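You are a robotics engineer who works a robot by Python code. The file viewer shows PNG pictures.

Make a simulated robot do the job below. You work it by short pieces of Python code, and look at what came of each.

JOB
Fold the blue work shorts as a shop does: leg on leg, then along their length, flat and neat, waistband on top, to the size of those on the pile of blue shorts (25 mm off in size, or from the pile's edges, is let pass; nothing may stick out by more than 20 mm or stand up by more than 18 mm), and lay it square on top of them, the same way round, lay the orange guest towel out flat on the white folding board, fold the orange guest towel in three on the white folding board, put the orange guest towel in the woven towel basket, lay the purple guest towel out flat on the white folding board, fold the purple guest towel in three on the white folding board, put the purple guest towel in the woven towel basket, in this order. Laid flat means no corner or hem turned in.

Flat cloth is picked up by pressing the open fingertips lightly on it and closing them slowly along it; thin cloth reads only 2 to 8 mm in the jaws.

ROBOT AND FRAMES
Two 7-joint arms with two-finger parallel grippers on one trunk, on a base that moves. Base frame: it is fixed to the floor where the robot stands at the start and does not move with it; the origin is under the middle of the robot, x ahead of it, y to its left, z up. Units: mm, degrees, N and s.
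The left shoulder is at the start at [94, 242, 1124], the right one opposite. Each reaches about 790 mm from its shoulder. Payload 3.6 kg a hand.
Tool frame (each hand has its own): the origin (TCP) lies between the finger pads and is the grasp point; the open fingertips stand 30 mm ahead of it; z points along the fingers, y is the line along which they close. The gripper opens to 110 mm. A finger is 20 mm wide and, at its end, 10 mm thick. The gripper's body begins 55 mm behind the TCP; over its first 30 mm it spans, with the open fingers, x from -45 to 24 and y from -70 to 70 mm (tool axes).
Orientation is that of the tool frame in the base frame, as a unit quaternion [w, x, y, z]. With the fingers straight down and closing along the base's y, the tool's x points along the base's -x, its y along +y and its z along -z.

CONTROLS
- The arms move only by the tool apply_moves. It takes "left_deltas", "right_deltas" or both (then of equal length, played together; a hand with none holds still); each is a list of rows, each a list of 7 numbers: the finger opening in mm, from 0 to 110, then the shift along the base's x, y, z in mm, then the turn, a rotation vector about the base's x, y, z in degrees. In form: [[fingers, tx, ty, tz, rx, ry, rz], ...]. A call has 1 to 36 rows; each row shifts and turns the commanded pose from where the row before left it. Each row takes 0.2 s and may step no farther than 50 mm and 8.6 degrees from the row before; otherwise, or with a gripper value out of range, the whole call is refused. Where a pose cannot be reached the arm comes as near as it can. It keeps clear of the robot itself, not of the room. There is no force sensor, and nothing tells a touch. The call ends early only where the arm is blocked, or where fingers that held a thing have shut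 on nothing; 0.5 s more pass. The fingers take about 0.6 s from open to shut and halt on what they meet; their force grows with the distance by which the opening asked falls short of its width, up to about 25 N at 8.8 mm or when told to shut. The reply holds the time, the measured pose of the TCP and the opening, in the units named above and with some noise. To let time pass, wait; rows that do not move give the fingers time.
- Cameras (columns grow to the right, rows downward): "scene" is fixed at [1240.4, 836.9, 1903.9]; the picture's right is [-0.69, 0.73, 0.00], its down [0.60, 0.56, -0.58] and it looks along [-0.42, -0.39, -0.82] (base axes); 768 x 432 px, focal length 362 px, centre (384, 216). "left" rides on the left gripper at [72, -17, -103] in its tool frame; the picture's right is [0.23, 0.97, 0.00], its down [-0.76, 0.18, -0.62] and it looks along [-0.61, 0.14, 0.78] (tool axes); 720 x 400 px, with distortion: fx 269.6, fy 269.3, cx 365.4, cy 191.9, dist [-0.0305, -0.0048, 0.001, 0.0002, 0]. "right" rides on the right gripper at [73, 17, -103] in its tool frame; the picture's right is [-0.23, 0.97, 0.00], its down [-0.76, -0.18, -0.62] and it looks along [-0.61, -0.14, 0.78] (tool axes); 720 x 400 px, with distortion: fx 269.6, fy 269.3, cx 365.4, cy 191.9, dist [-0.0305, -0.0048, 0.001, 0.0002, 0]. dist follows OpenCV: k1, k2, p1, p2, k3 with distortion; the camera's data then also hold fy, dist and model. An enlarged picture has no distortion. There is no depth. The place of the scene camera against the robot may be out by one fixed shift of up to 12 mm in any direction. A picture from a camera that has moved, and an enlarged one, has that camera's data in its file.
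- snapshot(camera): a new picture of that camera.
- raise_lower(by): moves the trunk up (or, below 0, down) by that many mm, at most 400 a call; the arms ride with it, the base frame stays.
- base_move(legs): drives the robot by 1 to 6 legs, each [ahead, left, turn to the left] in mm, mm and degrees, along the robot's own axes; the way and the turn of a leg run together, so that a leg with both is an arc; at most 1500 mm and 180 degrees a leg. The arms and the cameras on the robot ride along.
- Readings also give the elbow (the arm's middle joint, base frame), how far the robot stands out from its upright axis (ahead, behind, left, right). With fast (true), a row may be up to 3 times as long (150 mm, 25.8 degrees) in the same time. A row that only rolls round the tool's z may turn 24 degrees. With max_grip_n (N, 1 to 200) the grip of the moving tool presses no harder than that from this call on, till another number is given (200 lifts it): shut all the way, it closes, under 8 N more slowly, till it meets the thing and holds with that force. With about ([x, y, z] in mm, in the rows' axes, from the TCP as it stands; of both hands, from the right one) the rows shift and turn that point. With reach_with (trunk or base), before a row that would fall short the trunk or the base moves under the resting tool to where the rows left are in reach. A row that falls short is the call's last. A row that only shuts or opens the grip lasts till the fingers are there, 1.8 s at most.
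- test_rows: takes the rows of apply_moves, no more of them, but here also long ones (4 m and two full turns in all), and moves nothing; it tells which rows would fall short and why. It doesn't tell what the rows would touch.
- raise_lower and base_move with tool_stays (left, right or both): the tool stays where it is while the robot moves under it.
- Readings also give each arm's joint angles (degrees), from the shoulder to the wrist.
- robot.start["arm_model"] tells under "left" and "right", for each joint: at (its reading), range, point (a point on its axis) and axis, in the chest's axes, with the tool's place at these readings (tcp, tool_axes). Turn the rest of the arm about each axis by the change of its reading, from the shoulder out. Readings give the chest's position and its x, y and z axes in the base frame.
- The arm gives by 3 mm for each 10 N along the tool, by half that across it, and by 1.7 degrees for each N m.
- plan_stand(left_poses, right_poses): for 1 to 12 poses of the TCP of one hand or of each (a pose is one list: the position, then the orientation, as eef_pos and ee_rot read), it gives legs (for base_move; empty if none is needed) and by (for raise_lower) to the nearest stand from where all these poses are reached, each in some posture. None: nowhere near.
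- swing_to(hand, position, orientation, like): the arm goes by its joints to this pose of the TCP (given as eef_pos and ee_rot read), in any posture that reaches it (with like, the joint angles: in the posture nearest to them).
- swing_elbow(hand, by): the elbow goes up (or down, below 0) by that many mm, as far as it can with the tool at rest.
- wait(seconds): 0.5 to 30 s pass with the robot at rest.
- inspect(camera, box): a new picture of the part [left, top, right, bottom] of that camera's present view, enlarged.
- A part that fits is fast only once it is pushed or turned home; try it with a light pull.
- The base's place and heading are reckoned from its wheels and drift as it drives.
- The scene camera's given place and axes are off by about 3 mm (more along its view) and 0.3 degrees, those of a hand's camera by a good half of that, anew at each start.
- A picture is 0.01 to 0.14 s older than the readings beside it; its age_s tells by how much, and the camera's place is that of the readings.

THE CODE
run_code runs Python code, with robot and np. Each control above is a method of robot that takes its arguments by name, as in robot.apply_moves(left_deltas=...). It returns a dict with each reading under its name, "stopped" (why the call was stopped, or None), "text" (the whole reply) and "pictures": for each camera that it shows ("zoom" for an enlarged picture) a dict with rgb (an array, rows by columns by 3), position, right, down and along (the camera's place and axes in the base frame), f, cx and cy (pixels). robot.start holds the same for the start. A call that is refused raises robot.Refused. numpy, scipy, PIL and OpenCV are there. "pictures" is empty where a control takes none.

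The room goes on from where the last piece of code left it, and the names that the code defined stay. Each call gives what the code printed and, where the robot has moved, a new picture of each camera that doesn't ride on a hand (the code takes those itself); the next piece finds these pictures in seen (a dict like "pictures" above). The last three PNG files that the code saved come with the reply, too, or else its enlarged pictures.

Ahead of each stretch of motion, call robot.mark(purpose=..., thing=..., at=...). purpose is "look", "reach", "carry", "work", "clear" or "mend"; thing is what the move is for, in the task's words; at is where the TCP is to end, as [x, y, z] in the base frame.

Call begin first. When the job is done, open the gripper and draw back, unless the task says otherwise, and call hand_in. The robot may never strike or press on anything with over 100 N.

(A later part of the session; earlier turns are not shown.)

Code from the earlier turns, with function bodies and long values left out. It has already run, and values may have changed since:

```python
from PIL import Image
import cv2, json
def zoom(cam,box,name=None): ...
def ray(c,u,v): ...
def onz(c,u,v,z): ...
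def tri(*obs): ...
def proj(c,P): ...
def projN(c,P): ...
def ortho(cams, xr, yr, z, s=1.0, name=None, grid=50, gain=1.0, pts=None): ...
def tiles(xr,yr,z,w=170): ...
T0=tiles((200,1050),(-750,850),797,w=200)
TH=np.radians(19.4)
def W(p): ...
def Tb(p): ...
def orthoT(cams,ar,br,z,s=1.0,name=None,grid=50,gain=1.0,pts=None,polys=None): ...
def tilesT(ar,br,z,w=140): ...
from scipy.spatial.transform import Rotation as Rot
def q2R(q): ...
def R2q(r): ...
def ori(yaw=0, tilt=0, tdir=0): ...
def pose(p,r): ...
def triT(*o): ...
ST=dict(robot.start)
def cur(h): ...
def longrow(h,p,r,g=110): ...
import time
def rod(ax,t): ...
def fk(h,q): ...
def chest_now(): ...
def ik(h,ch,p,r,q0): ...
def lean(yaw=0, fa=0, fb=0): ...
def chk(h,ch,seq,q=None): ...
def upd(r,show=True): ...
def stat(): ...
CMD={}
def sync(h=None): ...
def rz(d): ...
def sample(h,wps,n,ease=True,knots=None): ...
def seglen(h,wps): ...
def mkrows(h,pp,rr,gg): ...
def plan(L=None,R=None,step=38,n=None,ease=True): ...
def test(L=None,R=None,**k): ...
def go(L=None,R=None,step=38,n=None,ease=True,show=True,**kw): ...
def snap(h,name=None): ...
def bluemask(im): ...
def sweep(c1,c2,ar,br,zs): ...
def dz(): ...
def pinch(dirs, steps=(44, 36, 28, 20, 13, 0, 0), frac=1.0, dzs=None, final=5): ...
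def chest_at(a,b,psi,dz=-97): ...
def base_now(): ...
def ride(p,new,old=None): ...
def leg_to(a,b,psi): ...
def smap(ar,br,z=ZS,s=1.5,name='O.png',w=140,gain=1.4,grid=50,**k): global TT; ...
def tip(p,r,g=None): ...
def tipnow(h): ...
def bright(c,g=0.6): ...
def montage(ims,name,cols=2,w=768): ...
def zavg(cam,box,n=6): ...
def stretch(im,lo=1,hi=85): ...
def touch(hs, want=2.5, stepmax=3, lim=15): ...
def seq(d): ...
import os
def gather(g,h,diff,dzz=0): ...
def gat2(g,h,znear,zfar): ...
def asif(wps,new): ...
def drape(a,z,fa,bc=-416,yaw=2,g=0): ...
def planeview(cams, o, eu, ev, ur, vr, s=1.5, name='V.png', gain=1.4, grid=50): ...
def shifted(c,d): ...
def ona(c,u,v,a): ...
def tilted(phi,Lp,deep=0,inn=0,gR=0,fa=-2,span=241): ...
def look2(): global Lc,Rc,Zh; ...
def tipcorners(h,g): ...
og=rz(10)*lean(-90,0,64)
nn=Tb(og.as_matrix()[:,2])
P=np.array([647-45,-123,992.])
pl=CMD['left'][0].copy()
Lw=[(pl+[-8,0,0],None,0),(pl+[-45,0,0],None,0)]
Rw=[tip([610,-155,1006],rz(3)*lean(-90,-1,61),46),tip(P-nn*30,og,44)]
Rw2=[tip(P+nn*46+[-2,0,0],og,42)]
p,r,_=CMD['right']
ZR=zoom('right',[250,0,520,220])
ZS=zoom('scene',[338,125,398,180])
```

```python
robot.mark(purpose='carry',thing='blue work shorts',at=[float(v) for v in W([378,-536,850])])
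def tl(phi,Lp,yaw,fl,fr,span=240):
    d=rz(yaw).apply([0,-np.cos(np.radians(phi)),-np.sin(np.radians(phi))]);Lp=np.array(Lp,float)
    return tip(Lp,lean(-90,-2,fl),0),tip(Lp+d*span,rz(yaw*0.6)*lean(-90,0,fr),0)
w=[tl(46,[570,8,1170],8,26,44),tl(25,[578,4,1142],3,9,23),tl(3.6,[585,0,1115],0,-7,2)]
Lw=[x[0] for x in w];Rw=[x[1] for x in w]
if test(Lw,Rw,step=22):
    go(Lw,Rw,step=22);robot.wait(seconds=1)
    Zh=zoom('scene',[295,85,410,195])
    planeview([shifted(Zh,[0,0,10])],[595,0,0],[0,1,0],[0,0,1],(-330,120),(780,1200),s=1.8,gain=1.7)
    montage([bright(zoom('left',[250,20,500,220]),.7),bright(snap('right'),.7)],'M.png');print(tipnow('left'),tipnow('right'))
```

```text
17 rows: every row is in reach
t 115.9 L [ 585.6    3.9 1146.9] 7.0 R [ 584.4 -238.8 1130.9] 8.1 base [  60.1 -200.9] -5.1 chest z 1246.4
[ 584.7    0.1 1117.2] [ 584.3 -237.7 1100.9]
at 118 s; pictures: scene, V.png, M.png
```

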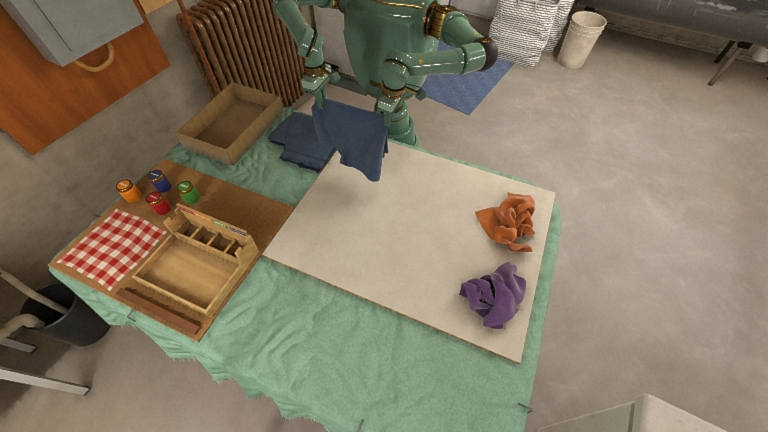

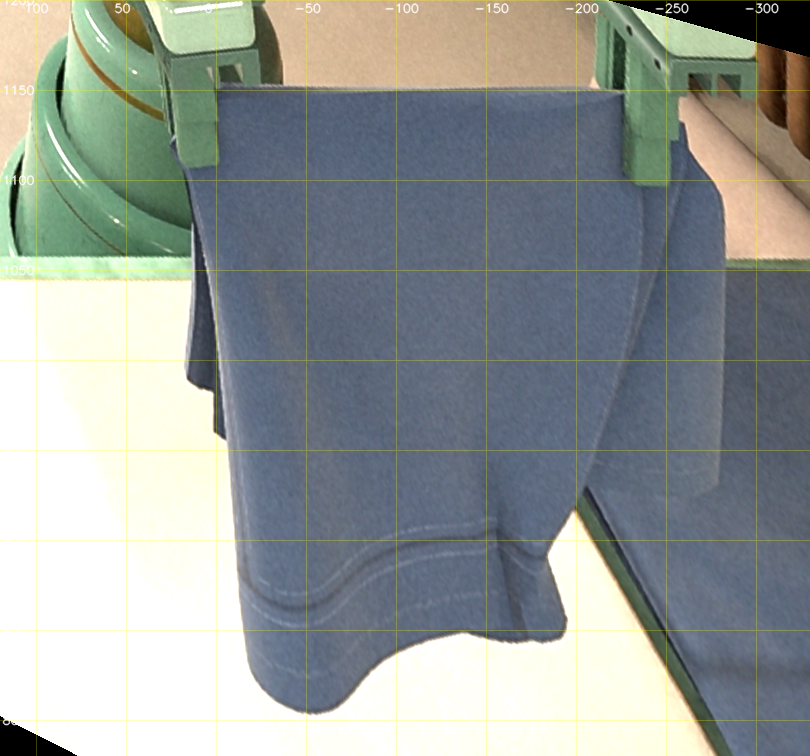

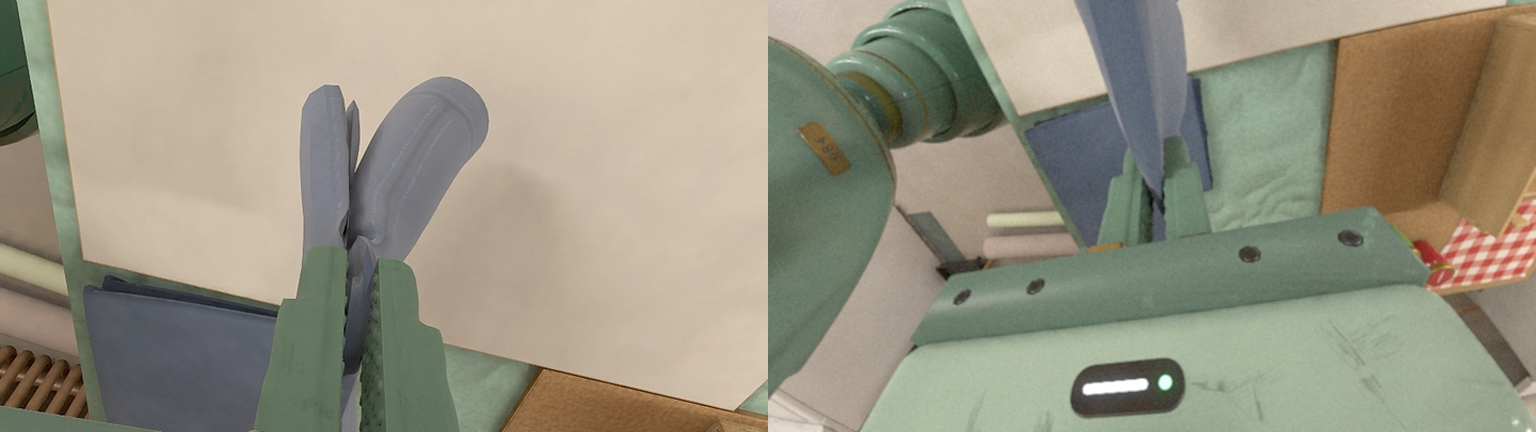

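```python
def drape(a,z,fa,db=0,g=0,da=0):
    # a,z: left fingertips (told); the right grip is 11 mm deeper and its told height 5 mm lower
    t=np.radians(max(fa-40,0)/12*80) if fa>40 else 0
    return tip([a,-297+db,z],rz(2)*lean(-90,fa,-5),g),tip([a+8+da+11*np.sin(min(t,1.5)),-535+db,z-5-11*np.cos(min(t,1.5))],rz(2)*lean(-90,fa,2),g)
w=drape(655,1108,38)
if test([w[0]],[w[1]],step=20):
    new=(-80,-405,0)
    ds=[drape(655,1108,38),drape(520,940,44),drape(386,832,52),drape(335,842,52)]
    test(asif([d[0] for d in ds],new),asif([d[1] for d in ds],new))
```

```text
16 rows: every row is in reach
23 rows: right hand would fall short: row 16, 17, 18, 19, 20, 21, 22 (row 16: joint 3, 5 at its end (1 is at the shoulder); short by 13.0 mm and 1.0 degrees; another posture of the arm reaches the last pose; with reach_with the robot looks for a place from which the rows are in reach)
at 118 s; pictures: scene
```

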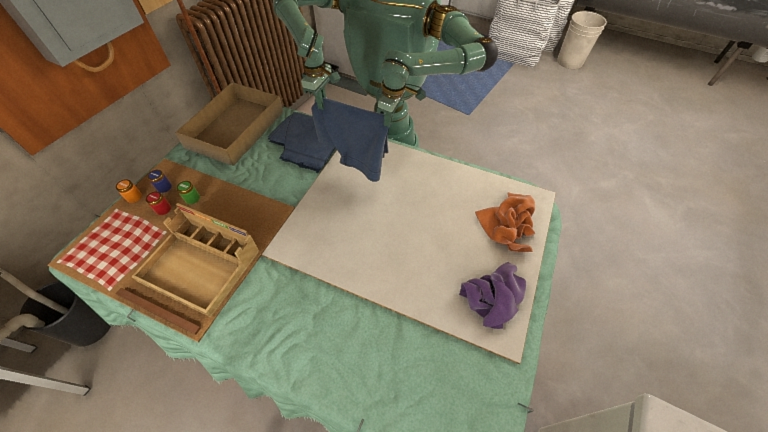

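```python
def short(t): return t if len(t)<60 else ' | '.join(l[:110] for l in t.split('\n'))
def testq(L=None,R=None,step=45):
    rows,sm=plan(L,R,step=step);n=len(next(iter(rows.values())))
    if n>36:
        idx=np.unique(np.linspace(0,n-1,36).round().astype(int));rows={h:mkrows(h,sm[h][0][idx],sm[h][1][idx],sm[h][2][idx]) for h in sm}
    return str(min(n,36))+' '+short(robot.test_rows(**{h+'_deltas':v for h,v in rows.items()})['text'])
print(ST['right_joint angles'],ST['left_joint angles'])
for new in [(-80,-405,0),(-80,-350,0),(-40,-405,0),(-40,-350,0)]:
  for fs in [(38,38,45),(32,25,52),(32,25,40)]:
    ds=[drape(655,1108,fs[0]),drape(520,940,fs[1]),drape(386,832,fs[2]),drape(335,842,fs[2])]
    print(new,fs,testq(asif([d[0] for d in ds],new),asif([d[1] for d in ds],new),30))
```

```text
[116.5, 2.8, -109.7, 66.4, -91.5, 97.0, -66.8] [111.1, 47.3, -95.8, 91.2, 142.7, -111.0, -4.5]
(-80, -405, 0) (38, 38, 45) 24 right hand would fall short: row 18, 19, 20, 21, 22, 23, 24 (row 18: joint 3, 5 at its end (1 is at the should
(-80, -405, 0) (32, 25, 52) 24 right hand would fall short: row 19, 20, 21, 22, 23, 24 (row 19: joint 3, 5 at its end (1 is at the shoulder);
(-80, -405, 0) (32, 25, 40) 24 right hand would fall short: row 20, 21, 22, 23, 24 (row 20: joint 3, 5 at its end (1 is at the shoulder); sho
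(-80, -350, 0) (38, 38, 45) 25 right hand would fall short: row 18, 19, 20, 21, 22, 23, 24, 25 (row 18: joint 5 at its end (1 is at the shoul
(-80, -350, 0) (32, 25, 52) 25 right hand would fall short: row 19, 20, 21, 22, 23, 24, 25 (row 19: joint 5 at its end (1 is at the shoulder)
(-80, -350, 0) (32, 25, 40) 25 right hand would fall short: row 20, 21, 22, 23, 24, 25 (row 20: joint 5 at its end (1 is at the shoulder); sh
(-40, -405, 0) (38, 38, 45) 23 right hand would fall short: row 17, 18, 19, 20, 21, 22 (row 17: joint 3, 5 at its end (1 is at the shoulder);
(-40, -405, 0) (32, 25, 52) 23 right hand would fall short: row 17, 18, 19, 20, 21, 22, 23 (row 17: joint 3, 5 at its end (1 is at the should
(-40, -405, 0) (32, 25, 40) 23 right hand would fall short: row 18, 19, 20, 21, 22, 23 (row 18: joint 3, 5 at its end (1 is at the shoulder);
(-40, -350, 0) (38, 38, 45) 24 right hand would fall short: row 17, 18, 19, 20, 21, 22, 23, 24 (row 17: joint 5 at its end (1 is at the shoul
(-40, -350, 0) (32, 25, 52) 24 right hand would fall short: row 18, 19, 20, 21, 22, 23, 24 (row 18: joint 5 at its end (1 is at the shoulder)
(-40, -350, 0) (32, 25, 40) 24 right hand would fall short: row 19, 20, 21, 22, 23, 24 (row 19: joint 5 at its end (1 is at the shoulder); sh
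at 118 s; pictures: scene
```

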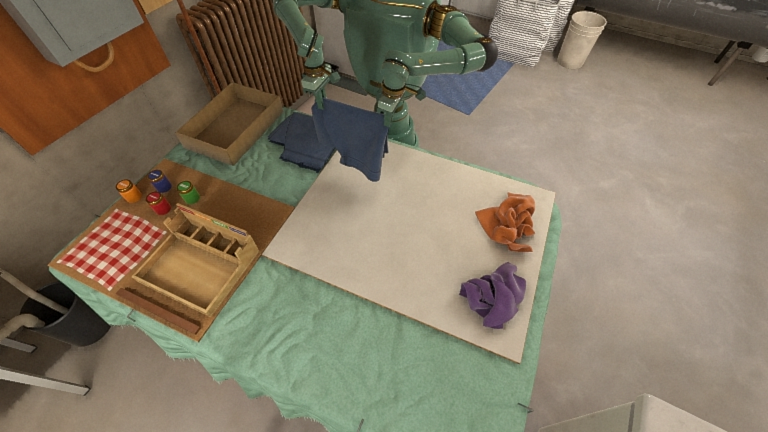

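```python
CZ=[1029.7,1101.3,1127.4,1246.9];CF=[112.3,80.7,71.7,36.5];CT=[18.76,13.57,11.91,5.73]
from numpy.polynomial import polynomial as Pn
cf=np.polyfit(CZ,CF,2);ct=np.polyfit(CZ,CT,2)
def chest_at(a,b,psi,z):
    Rz=Rot.from_euler('z',psi+np.degrees(TH),degrees=True).as_matrix()
    return W([a,b,0])+Rz@np.array([np.polyval(cf,z),0,z]),Rz@Rot.from_euler('y',np.polyval(ct,z),degrees=True).as_matrix()
def asif(wps,new):
    c1,R1_=chest_at(*new);c0,R0_=chest_now();M=Rot.from_matrix(R0_@R1_.T)
    return [(Tb(c0+M.apply(W(w[0])-c1)),M*w[1],w[2]) for w in wps]
for new in [(-80,-405,0,1130),(-110,-405,0,1130),(-110,-405,0,1080),(-80,-440,0,1130),(-80,-405,0,1170)]:
  for fs in [(40,40,50),(36,30,38)]:
    ds=[drape(655,1108,fs[0]),drape(520,940,fs[1]),drape(386,832,fs[2]),drape(340,842,fs[2])]
    print(new,fs,testq(asif([d[0] for d in ds],new),asif([d[1] for d in ds],new),30))
```

```text
(-80, -405, 0, 1130) (40, 40, 50) 25 right hand would fall short: row 20, 21, 22, 23, 25 (row 20: joint 3, 5 at its end (1 is at the shoulder); sho
(-80, -405, 0, 1130) (36, 30, 38) 24 right hand would fall short: row 22, 23 (row 22: joint 3, 5 at its end (1 is at the shoulder); short by 22.0 m
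(-110, -405, 0, 1130) (40, 40, 50) 25 right hand would fall short: row 20, 21, 22, 23, 25 (row 20: joint 3, 5 at its end (1 is at the shoulder); sho
(-110, -405, 0, 1130) (36, 30, 38) 25 right hand would fall short: row 7, 24 (row 7: the arm is stretched; short by 10.0 mm and 1.0 degrees; another
(-110, -405, 0, 1080) (40, 40, 50) 26 left hand would fall short: row 26 (row 26: joint 4 at its end (1 is at the shoulder); short by 13.0 mm and 0. | right hand would fall short: row 22, 23, 24 (row 22: joint 3, 5 at its end (1 is at the shoulder); short by 17
(-110, -405, 0, 1080) (36, 30, 38) 26 right hand would fall short: row 7 (row 7: the arm is stretched; short by 9.0 mm and 1.0 degrees; another post
(-80, -440, 0, 1130) (40, 40, 50) 24 left hand would fall short: row 24 (row 24: joint 4 at its end (1 is at the shoulder); short by 12.0 mm and 0. | right hand would fall short: row 19, 20, 21, 22 (row 19: joint 3, 5 at its end (1 is at the shoulder); short b
(-80, -440, 0, 1130) (36, 30, 38) 24 left hand would fall short: row 24 (row 24: joint 4 at its end (1 is at the shoulder); short by 4.0 mm and 0.0 | right hand would fall short: row 24 (row 24: joint 3, 5 at its end (1 is at the shoulder); short by 20.0 mm an
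(-80, -405, 0, 1170) (40, 40, 50) 24 right hand would fall short: row 18, 19, 20, 21, 22, 24 (row 18: joint 3, 5 at its end (1 is at the shoulder);
(-80, -405, 0, 1170) (36, 30, 38) 24 right hand would fall short: row 21, 22, 23 (row 21: joint 3, 5 at its end (1 is at the shoulder); short by 21
at 118 s; pictures: scene
```

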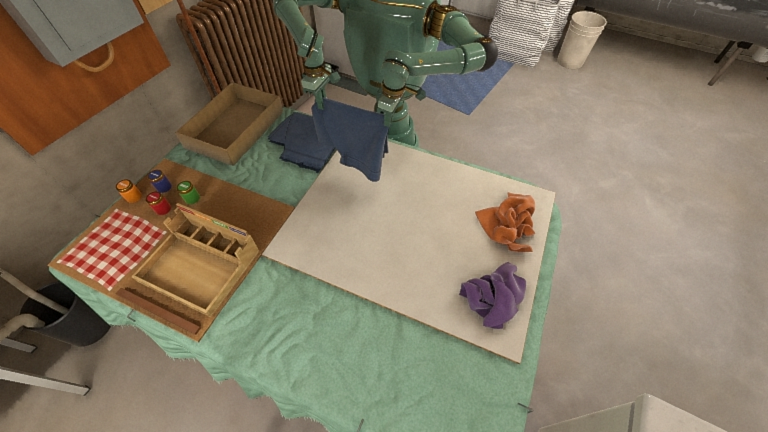

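```python
t0=time.time()
for psi in (-25,-12,10):
  for (a0,b0) in [(-70,-330),(-70,-400),(-110,-330),(-110,-260)]:
    for z in (1110,):
      new=(a0,b0,psi,z);fs=(40,36,45)
      ds=[drape(655,1108,fs[0]),drape(520,940,fs[1]),drape(386,832,fs[2]),drape(345,842,fs[2])]
      print(new,testq(asif([d[0] for d in ds],new),asif([d[1] for d in ds],new),30))
print(time.time()-t0)
```

```text
(-70, -330, -25, 1110) 26 left hand would fall short: row 21, 22, 23, 24, 25, 26 (row 21: joint 4 at its end (1 is at the shoulder); sho | right hand would fall short: row 4, 5, 6, 7, 8, 24, 25, 26 (row 4: joint 2 at its end (1 is at the shoulder); 
(-70, -400, -25, 1110) 26 left hand would fall short: row 20, 21, 22, 23, 24, 25, 26 (row 20: joint 4 at its end (1 is at the shoulder); | right hand would fall short: row 4, 5, 6, 7, 8, 25, 26 (row 4: joint 2 at its end (1 is at the shoulder); shor
(-110, -330, -25, 1110) 26 left hand would fall short: row 24, 25, 26 (row 24: joint 4 at its end (1 is at the shoulder); short by 16.0 m | right hand would fall short: row 4, 5, 6, 7, 8, 25, 26 (row 4: joint 2 at its end (1 is at the shoulder); shor
(-110, -260, -25, 1110) 26 right hand would fall short: row 4, 5, 6, 7, 8, 25, 26 (row 4: the arm is stretched; short by 38.0 mm and 4.0 
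(-70, -330, -12, 1110) 25 left hand would fall short: row 25 (row 25: joint 4 at its end (1 is at the shoulder); short by 14.0 mm and 0. | right hand would fall short: row 21, 22, 23, 24, 25 (row 21: joint 5 at its end (1 is at the shoulder); short 
(-70, -400, -12, 1110) 25 left hand would fall short: row 22, 23, 24, 25 (row 22: joint 4 at its end (1 is at the shoulder); short by 18 | right hand would fall short: row 6, 7, 23, 25 (row 6: the arm is stretched; short by 10.0 mm and 1.0 degrees; 
(-110, -330, -12, 1110) 25 right hand would fall short: row 5, 6, 7, 23, 24 (row 5: the arm is stretched; short by 30.0 mm and 3.0 degree
(-110, -260, -12, 1110) 26 right hand would fall short: row 5, 6, 7, 23, 24, 25, 26 (row 5: the arm is stretched; short by 18.0 mm and 2.
(-70, -330, 10, 1110) 29 left hand would fall short: row 10, 29 (row 10: the arm is stretched; short by 19.0 mm and 3.0 degrees; the la | right hand would fall short: row 24, 25, 26, 27, 28 (row 24: joint 3, 5 at its end (1 is at the shoulder); sho
(-70, -400, 10, 1110) 27 right hand would fall short: row 22, 23, 24, 25, 27 (row 22: joint 3, 5 at its end (1 is at the shoulder); sho
(-110, -330, 10, 1110) 30 left hand would fall short: row 8, 9, 10, 11 (row 8: the arm is stretched; short by 20.0 mm and 2.0 degrees; a | right hand would fall short: row 25, 26, 27, 28, 29 (row 25: joint 3, 5 at its end (1 is at the shoulder); sho
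(-110, -260, 10, 1110) 31 left hand would fall short: row 8, 9, 10, 11, 12 (row 8: the arm is stretched; short by 26.0 mm and 2.0 degree | right hand would fall short: row 27, 28, 29, 31 (row 27: joint 5 at its end (1 is at the shoulder); short by 2
6.903311014175415
at 118 s; pictures: scene
```

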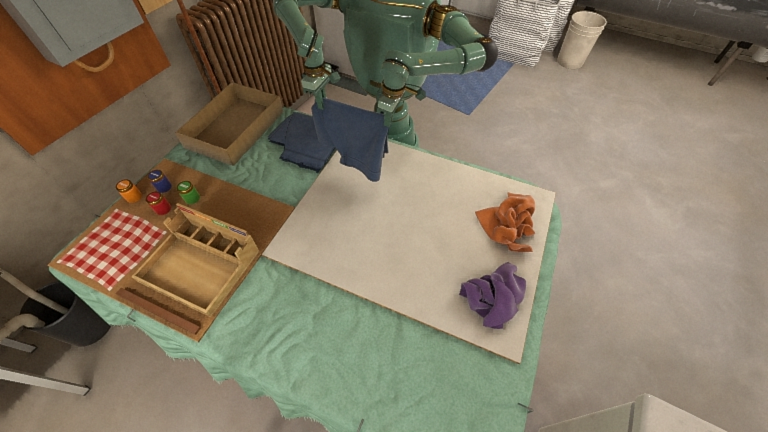

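```python
for (a0,z) in [(-140,1080),(-170,1080),(-150,1040),(-180,1040),(-190,1010)]:
    for fs in [(54,44,42),(56,50,52)]:
      new=(a0,-425,0,z)
      ds=[drape(650,1104,fs[0]),drape(520,940,fs[1]),drape(386,832,fs[2]),drape(345,842,fs[2])]
      print(new,fs,testq(asif([d[0] for d in ds],new),asif([d[1] for d in ds],new),30))
```

```text
(-140, -425, 0, 1080) (54, 44, 42) 27 every row is in reach
(-140, -425, 0, 1080) (56, 50, 52) 28 right hand would fall short: row 24, 25, 27 (row 24: joint 3, 5 at its end (1 is at the shoulder); short by 25
(-170, -425, 0, 1080) (54, 44, 42) 27 right hand would fall short: row 6, 7, 8 (row 6: the arm is stretched; short by 26.0 mm and 3.0 degrees; anoth
(-170, -425, 0, 1080) (56, 50, 52) 28 right hand would fall short: row 6, 7, 8, 25, 27 (row 6: the arm is stretched; short by 13.0 mm and 2.0 degree
(-150, -425, 0, 1040) (54, 44, 42) 28 right hand would fall short: row 8 (row 8: the arm is stretched; short by 22.0 mm and 3.0 degrees; another pos
(-150, -425, 0, 1040) (56, 50, 52) 28 left hand would fall short: row 28 (row 28: joint 4 at its end (1 is at the shoulder); short by 15.0 mm and 0. | right hand would fall short: row 9, 26 (row 9: the arm is stretched; short by 11.0 mm and 2.0 degrees; another
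(-180, -425, 0, 1040) (54, 44, 42) 29 left hand would fall short: row 10 (row 10: the arm is stretched; short by 23.0 mm and 5.0 degrees; another po | right hand would fall short: row 6, 7, 8 (row 6: the arm is stretched; short by 19.0 mm and 2.0 degrees; anoth
(-180, -425, 0, 1040) (56, 50, 52) 28 right hand would fall short: row 6, 7, 8 (row 6: the arm is stretched; short by 19.0 mm and 2.0 degrees; anoth
(-190, -425, 0, 1010) (54, 44, 42) 30 left hand would fall short: row 9, 10 (row 9: the arm is stretched; short by 17.0 mm and 3.0 degrees; another  | right hand would fall short: row 6, 7, 8, 9 (row 6: the arm is stretched; short by 18.0 mm and 2.0 degrees; an
(-190, -425, 0, 1010) (56, 50, 52) 30 left hand would fall short: row 9, 10, 30 (row 9: the arm is stretched; short by 10.0 mm and 1.0 degrees; anot | right hand would fall short: row 6, 7, 8, 9 (row 6: the arm is stretched; short by 11.0 mm and 1.0 degrees; an
at 118 s; pictures: scene
```

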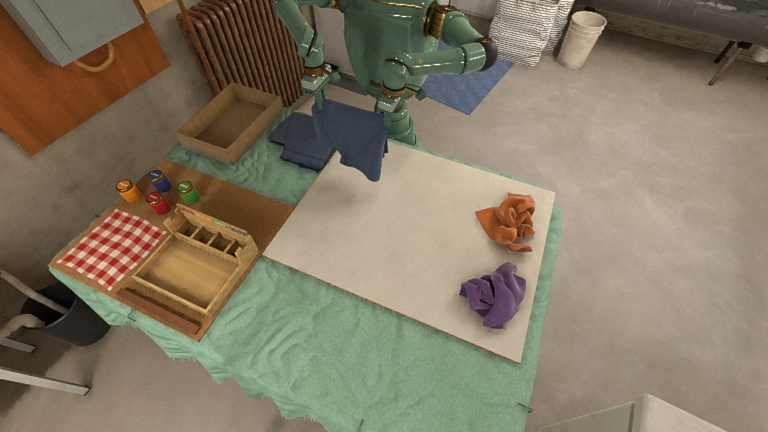

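```python
def drape(a,z,fa,t=0,db=0,g=0,da=0):
    t=np.radians(t)
    return tip([a,-297+db,z],rz(2)*lean(-90,fa,-5),g),tip([a+8+da+11*np.sin(t),-535+db,z-5-11*np.cos(t)],rz(2)*lean(-90,fa,2),g)
w=drape(630,1122,54)
if test([w[0]],[w[1]],step=22):
    go([w[0]],[w[1]],step=22)
    r=upd(robot.base_move(legs=[leg_to(-135,-422,0)],tool_stays='both'));print([l for l in r['text'].split('\n') if 'reach' in l or 'short' in l])
    r=upd(robot.raise_lower(by=1080-ST['chest position'][2],tool_stays='both'));print([l for l in r['text'].split('\n') if 'reach' in l or 'short' in l]);sync()
    print(ST['right_joint angles'],ST['left_joint angles'],tipnow('left'),tipnow('right'))
    Zh=zoom('scene',[250,70,370,180],'Z.png');Lc=snap('left');Rc=snap('right');montage([bright(Lc,.7),bright(Rc,.7)],'M.png')
```

```text
15 rows: every row is in reach
t 121.2 L [ 604.7 -297.6 1140.5] 6.4 R [ 613.  -536.3 1123.7] 7.6 base [  60.1 -201. ] -5.1 chest z 1244.7
t 127.9 L [ 607.1 -305.5 1141.2] 6.4 R [ 614.3 -541.9 1124.9] 7.6 base [-129.6 -425.7] -0.5 chest z 1246.2
[]
t 131.4 L [ 605.8 -304.9 1142.7] 6.4 R [ 613.6 -540.8 1125.7] 7.6 base [-129.5 -425.6] -0.5 chest z 1079.8
[]
[133.0, 19.7, -106.0, 71.1, -124.0, 67.3, -49.6] [126.7, 22.2, -91.3, 73.0, 87.9, -80.3, -5.9] [ 630.1 -305.9 1125.1] [ 637.7 -539.3 1107.9]
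at 132 s; pictures: scene, Z.png, M.png
```

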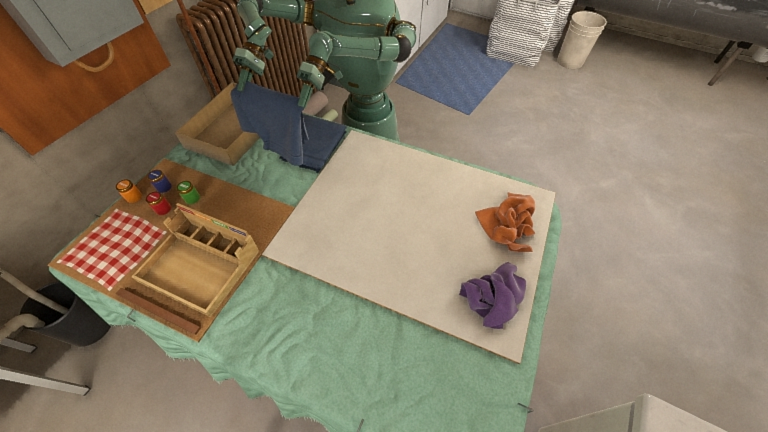

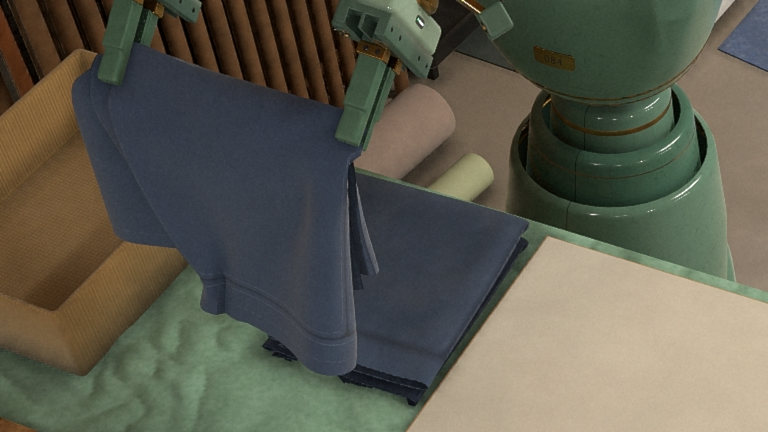

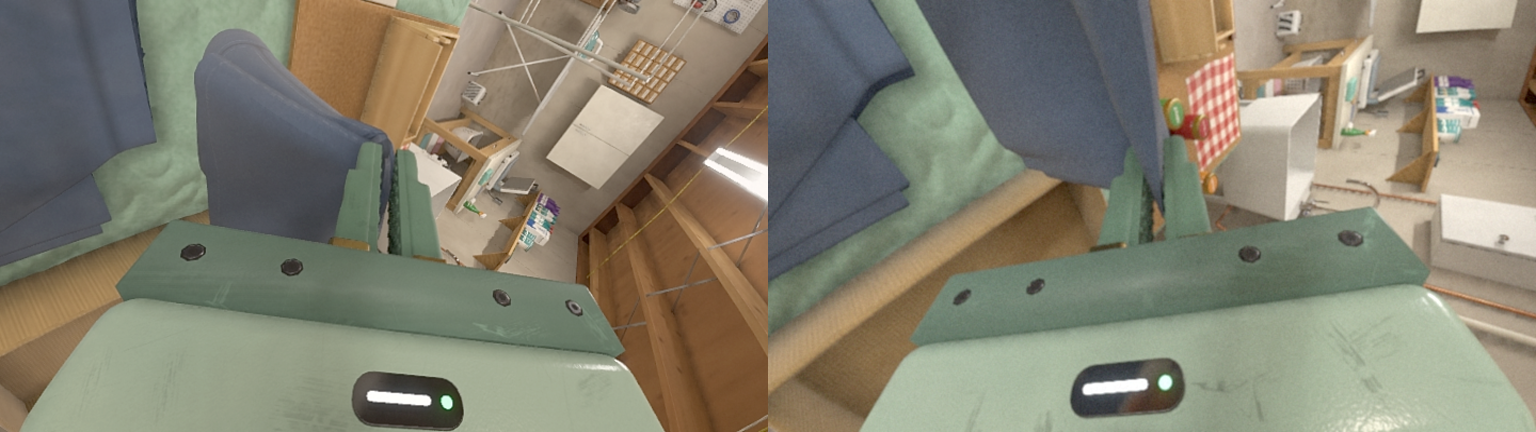

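```python
PILE=[(361,-281),(633,-265),(636,-457),(592,-462),(566,-482),(563,-572),(400,-566),(367,-554)]
orthoT([Lc],(330,760),(-680,-230),815,1.6,'o1.png',gain=1.5,polys=[PILE]);orthoT([Rc],(330,760),(-680,-230),810,1.6,'o2.png',gain=1.5,polys=[PILE])
Image.fromarray(np.hstack([np.array(Image.open('o1.png')),np.array(Image.open('o2.png'))])).save('M.png');os.remove('o1.png');os.remove('o2.png')
print(Tb(Lc['position']),Tb(Rc['position']))
orthoT(T0,(330,760),(-680,-230),803,1.6,'O.png',gain=1.5,polys=[PILE]);
```

```text
[ 511.2 -231.6 1181. ] [ 538.7 -473.7 1202.3]
at 132 s; pictures: M.png, O.png
```

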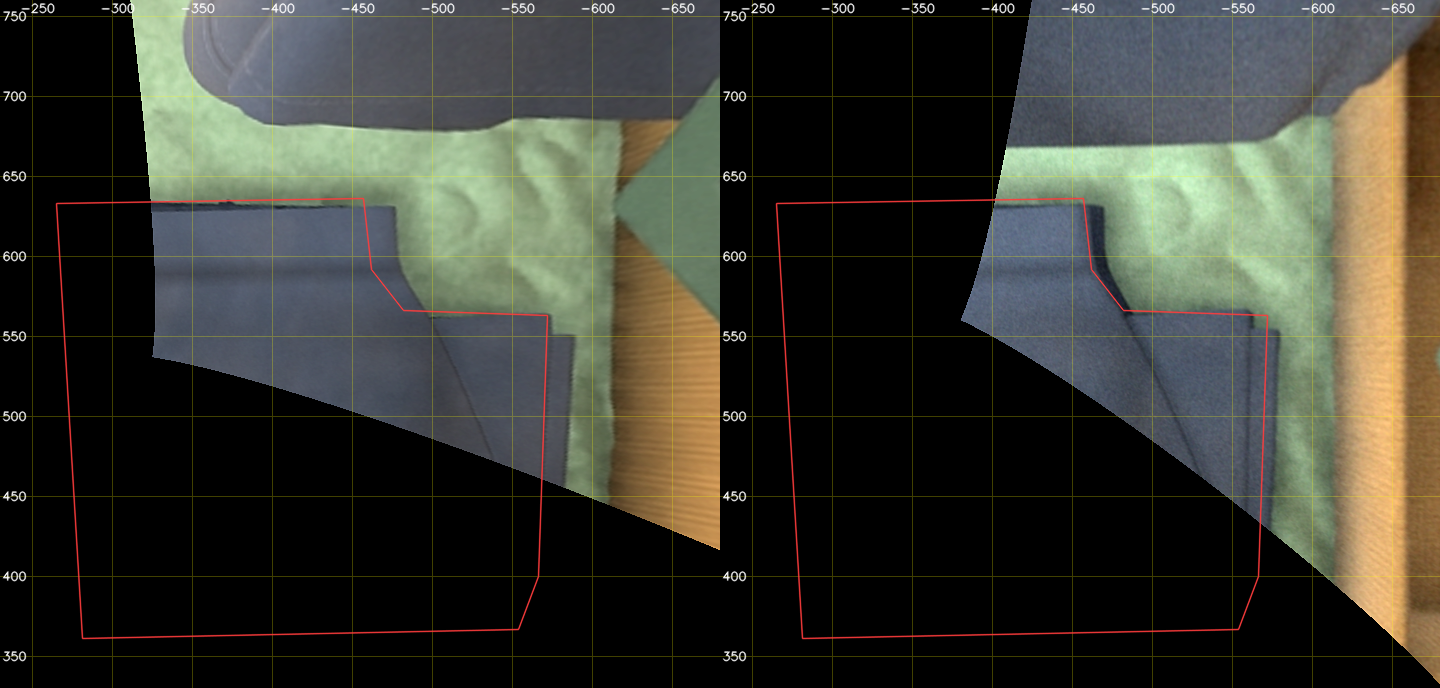

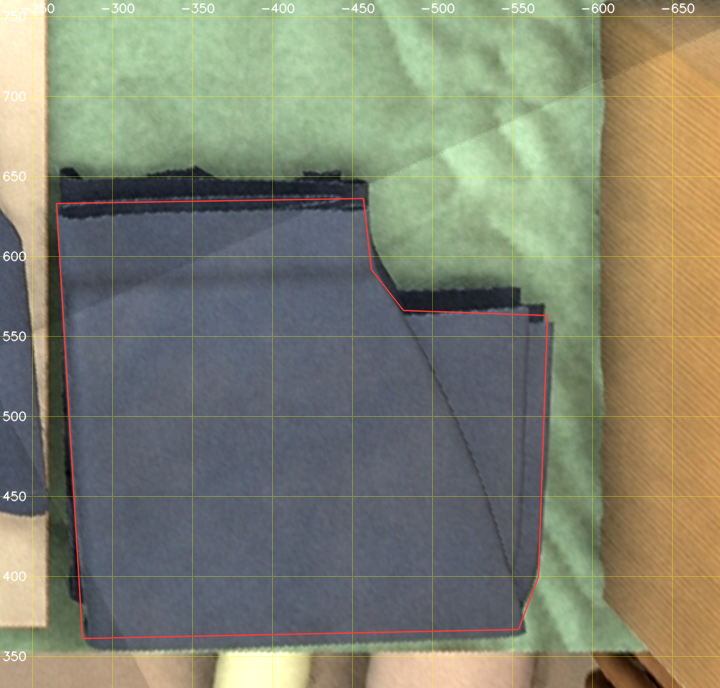

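```python
db=-3
d1=[drape(672,1098,56,0,db),drape(688,1060,55,0,db),drape(662,1026,52,5,db),drape(610,995,48,15,db),drape(520,925,44,35,db)]
d2=[drape(440,862,42,65,db),drape(400,838,42,85,db)]
if test([d[0] for d in d1+d2],[d[1] for d in d1+d2],step=18):
    go([d[0] for d in d1],[d[1] for d in d1],step=18)
    Zh=zoom('scene',[240,85,360,195],'Z.png');Lc=snap('left');Rc=snap('right');montage([bright(Lc,.7),bright(Rc,.7)],'M.png')
```

```text
26 rows: every row is in reach
t 136.2 L [ 499.9 -299.8  945.9] 6.4 R [ 514.2 -538.8  933. ] 7.6 base [-129.5 -425.5] -0.5 chest z 1080.7
at 136 s; pictures: scene, Z.png, M.png
```

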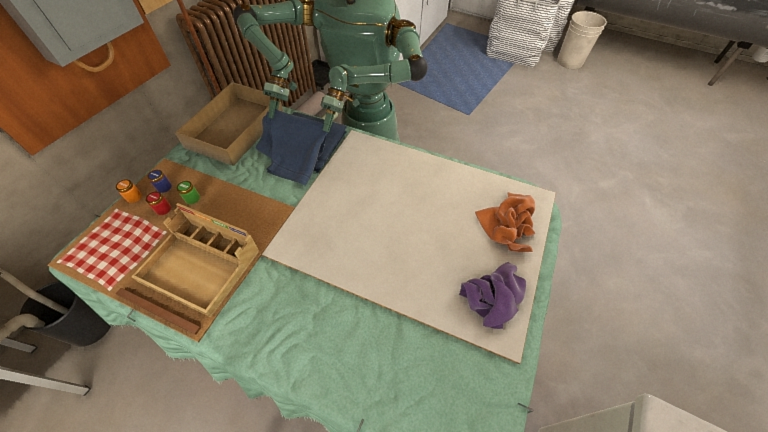

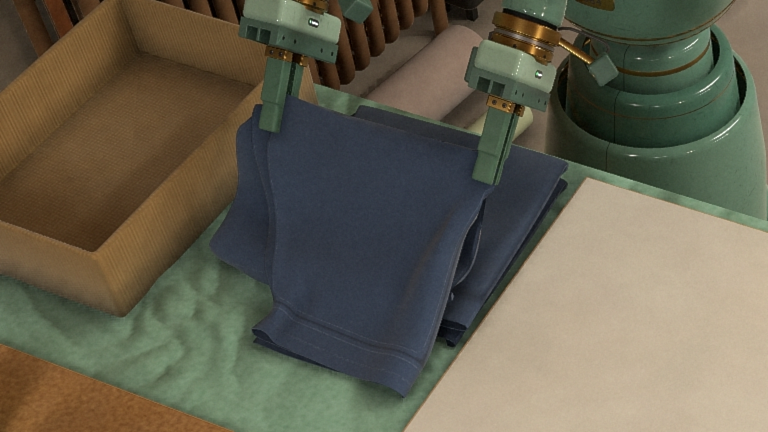

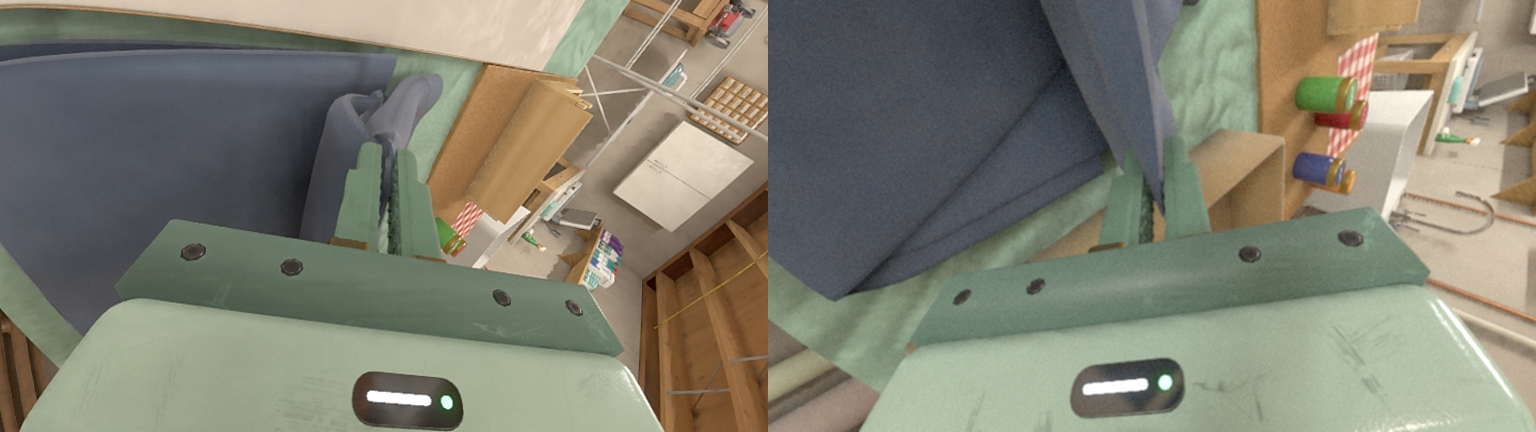

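```python
d2=[drape(445,866,42,65,db+2),drape(410,843,42,85,db+2)]
go([d[0] for d in d2],[d[1] for d in d2],step=16)
smap((300,760),(-660,-200),z=812,s=2,gain=1.7,w=110,polys=[PILE]);Lc=snap('left');Rc=snap('right');montage([bright(Lc,.7),bright(Rc,.7)],'M.png');zoom('scene',[250,90,360,190],'Z.png');
```

```text
t 138.6 L [ 390.8 -297.4  865.2] 6.4 R [ 409.1 -537.9  859.5] 7.6 base [-129.4 -425.6] -0.5 chest z 1080.8
at 139 s; pictures: scene, O.png, M.png, Z.png
```

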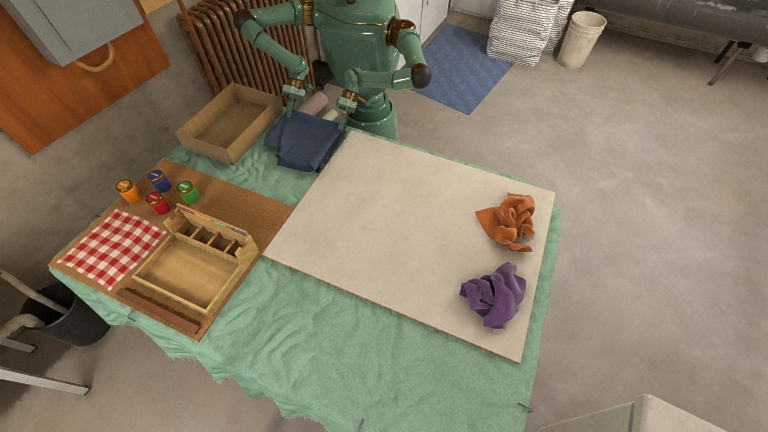

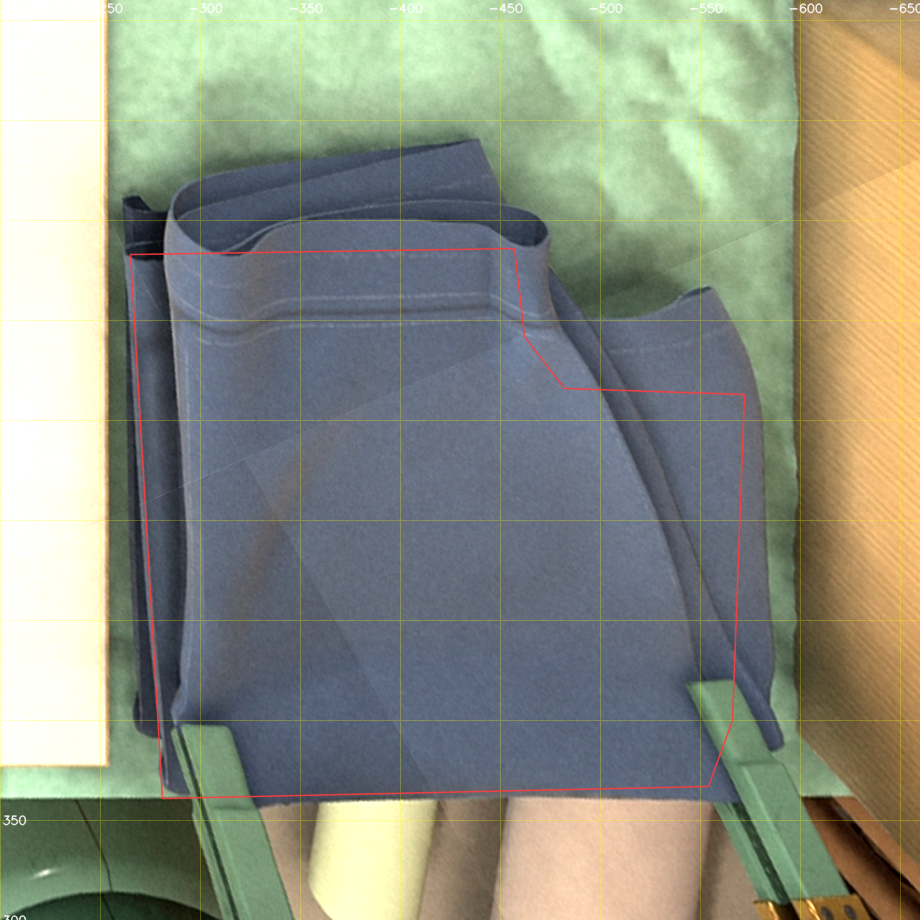

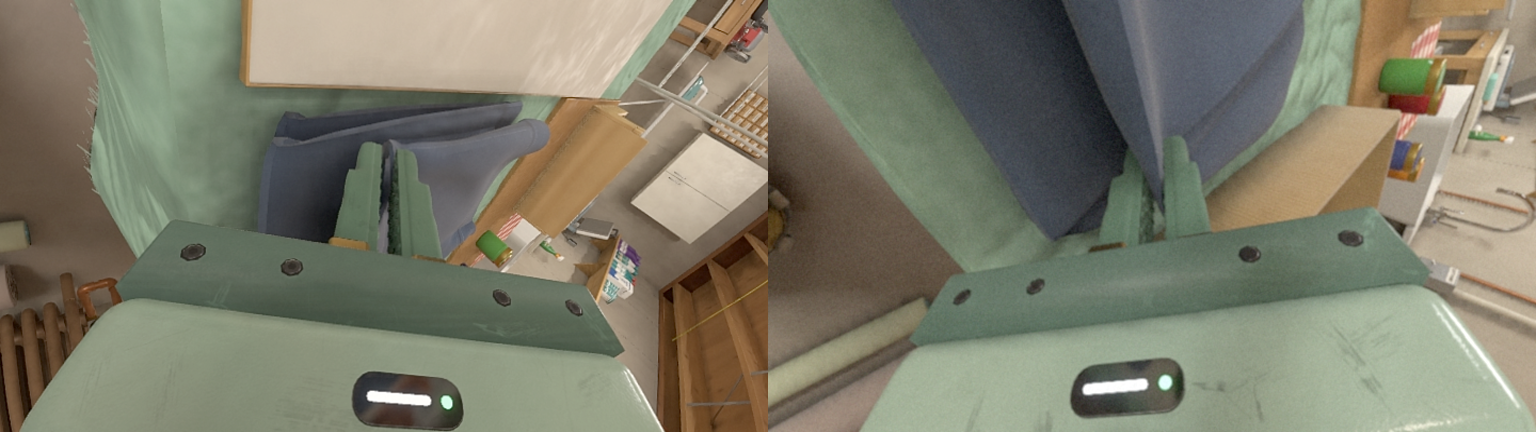

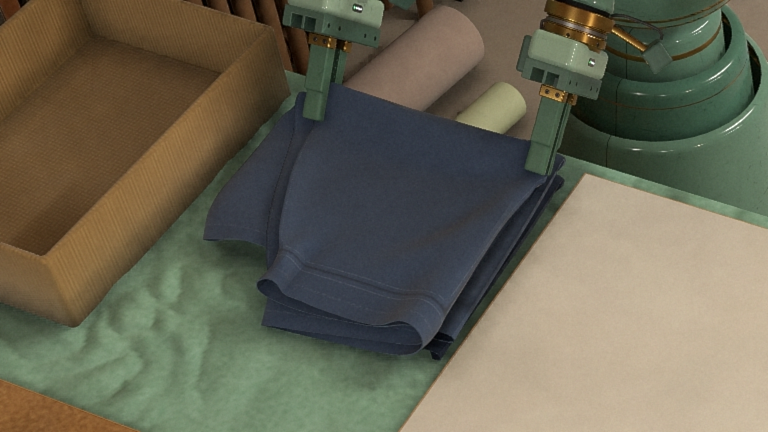

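```python
d2=[drape(396,838,42,90,db+10),drape(384,832,42,90,db+13,da=-2)]
if test([d[0] for d in d2],[d[1] for d in d2],step=10):
    go([d[0] for d in d2],[d[1] for d in d2],step=10);print(dz())
    smap((300,760),(-660,-200),z=812,s=2,gain=1.7,w=110,polys=[PILE]);Lc=snap('left');Rc=snap('right');montage([bright(Lc,.7),bright(Rc,.7)],'M.png');zoom('scene',[250,90,360,190],'Z.png');
```

```text
4 rows: every row is in reach
t 139.9 L [ 365.5 -286.6  856. ] 7.0 R [ 382.9 -527.1  851.6] 8.4 base [-129.3 -425.6] -0.5 chest z 1081.5
{'l': [1.6, -0.8, 1.8], 'r': [1.9, -0.6, 2.3]}
at 140 s; pictures: scene, O.png, M.png, Z.png
```

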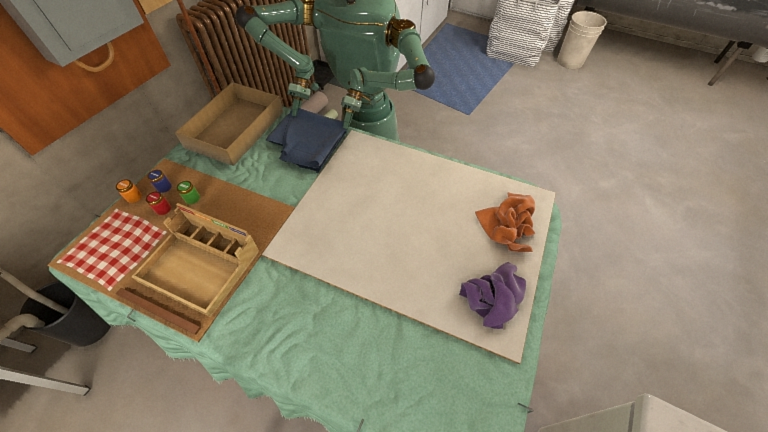

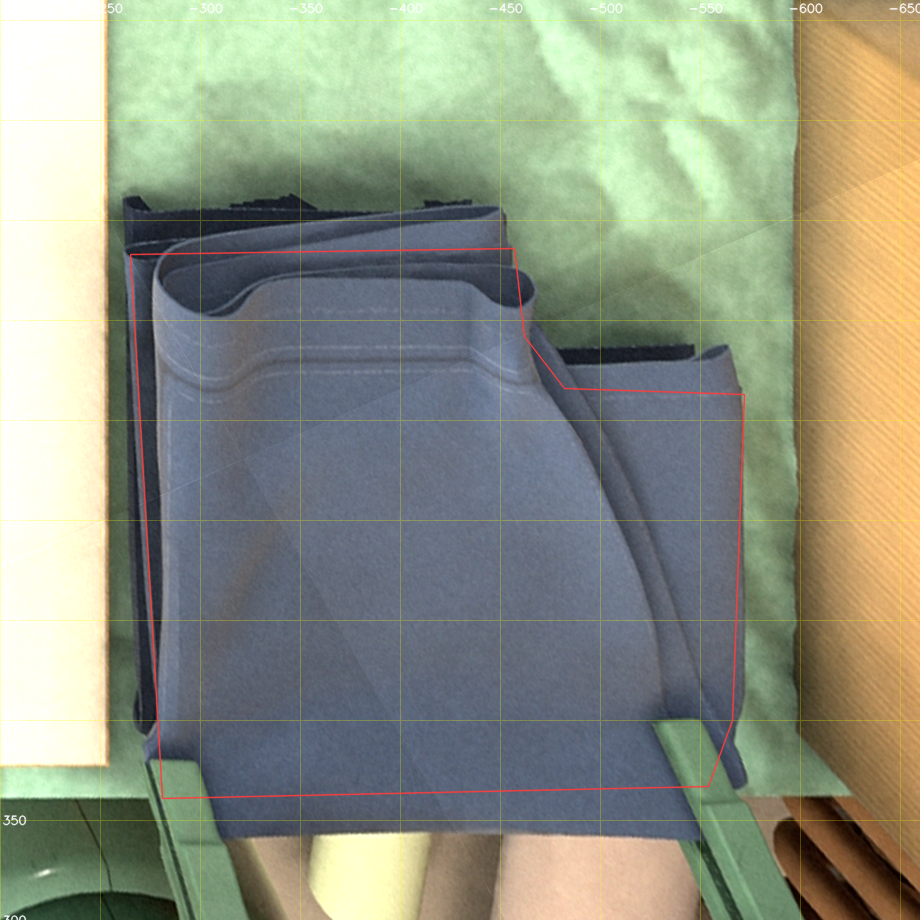

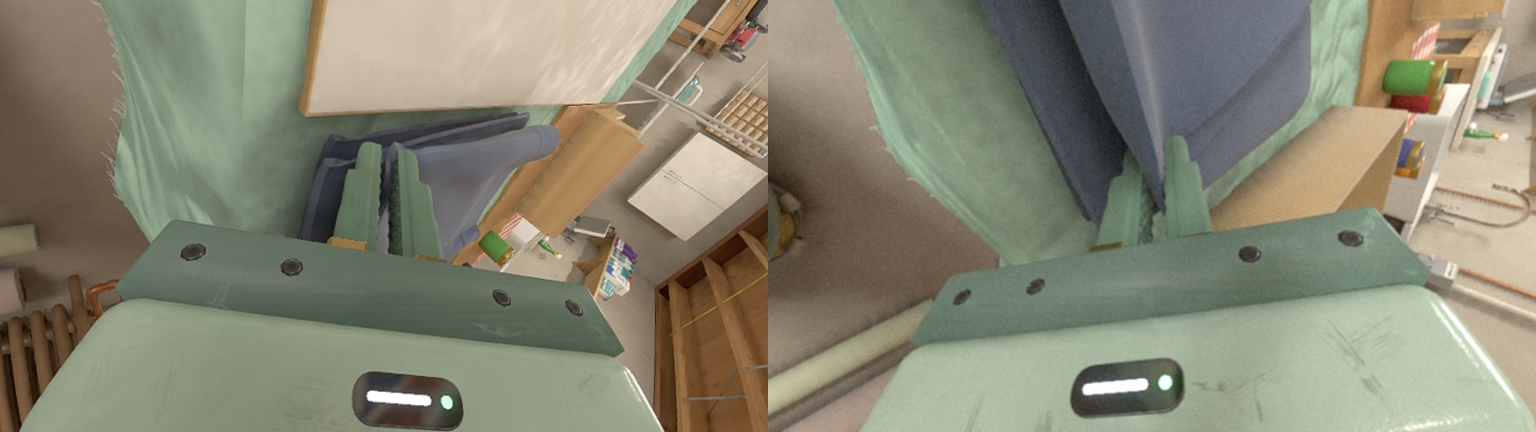

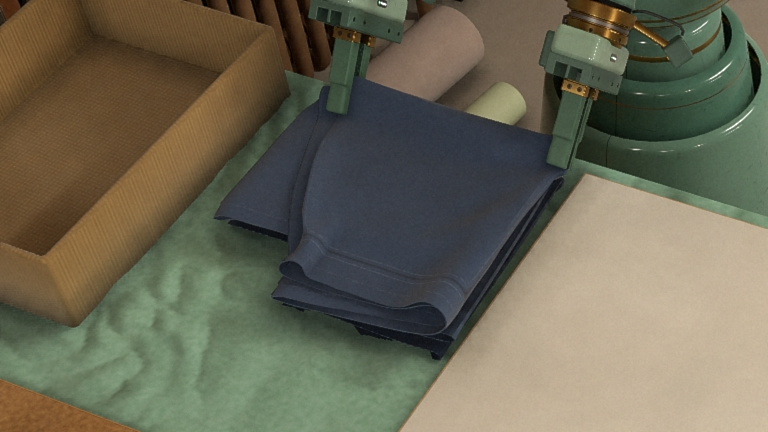

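```python
robot.mark(purpose='clear',thing='blue work shorts',at=[float(v) for v in W([320,-525,900])])
d0=[drape(385,836,42,90,db+13,16,da=-2),drape(386,841,42,90,db+13,26,da=-2),drape(386,843,42,90,db+13,32,da=-2)]
d1=[drape(355,843,40,90,db+13,32,da=-6),drape(328,848,34,90,db+13,34,da=-14),drape(322,890,26,90,db+13,36,da=-16)]
if test([d[0] for d in d0+d1],[d[1] for d in d0+d1],step=14):
    seq({'left':[d[0] for d in d0],'right':[d[1] for d in d0]})
    go([d[0] for d in d1],[d[1] for d in d1],step=14)
    smap((300,760),(-660,-200),z=812,s=2,gain=1.7,w=110,polys=[PILE]);Lc=snap('left');Rc=snap('right');montage([bright(Lc,.7),bright(Rc,.7)],'M.png');Image.fromarray(cv2.resize(bright(zavg('scene',[258,100,362,180],3),.6),(1536,864),interpolation=cv2.INTER_CUBIC)).save('Z.png')
```

```text
10 rows: every row is in reach
t 140.9 L [ 366.  -285.8  863.9] 31.9 R [ 382.8 -527.2  860.2] 32.2 base [-129.6 -425.6] -0.5 chest z 1081.1
t 143.2 L [ 309.1 -284.9  916.2] 35.0 R [ 312.2 -527.3  911.4] 35.3 base [-129.5 -425.5] -0.5 chest z 1079.5
at 143 s; pictures: scene, O.png, M.png, Z.png
```

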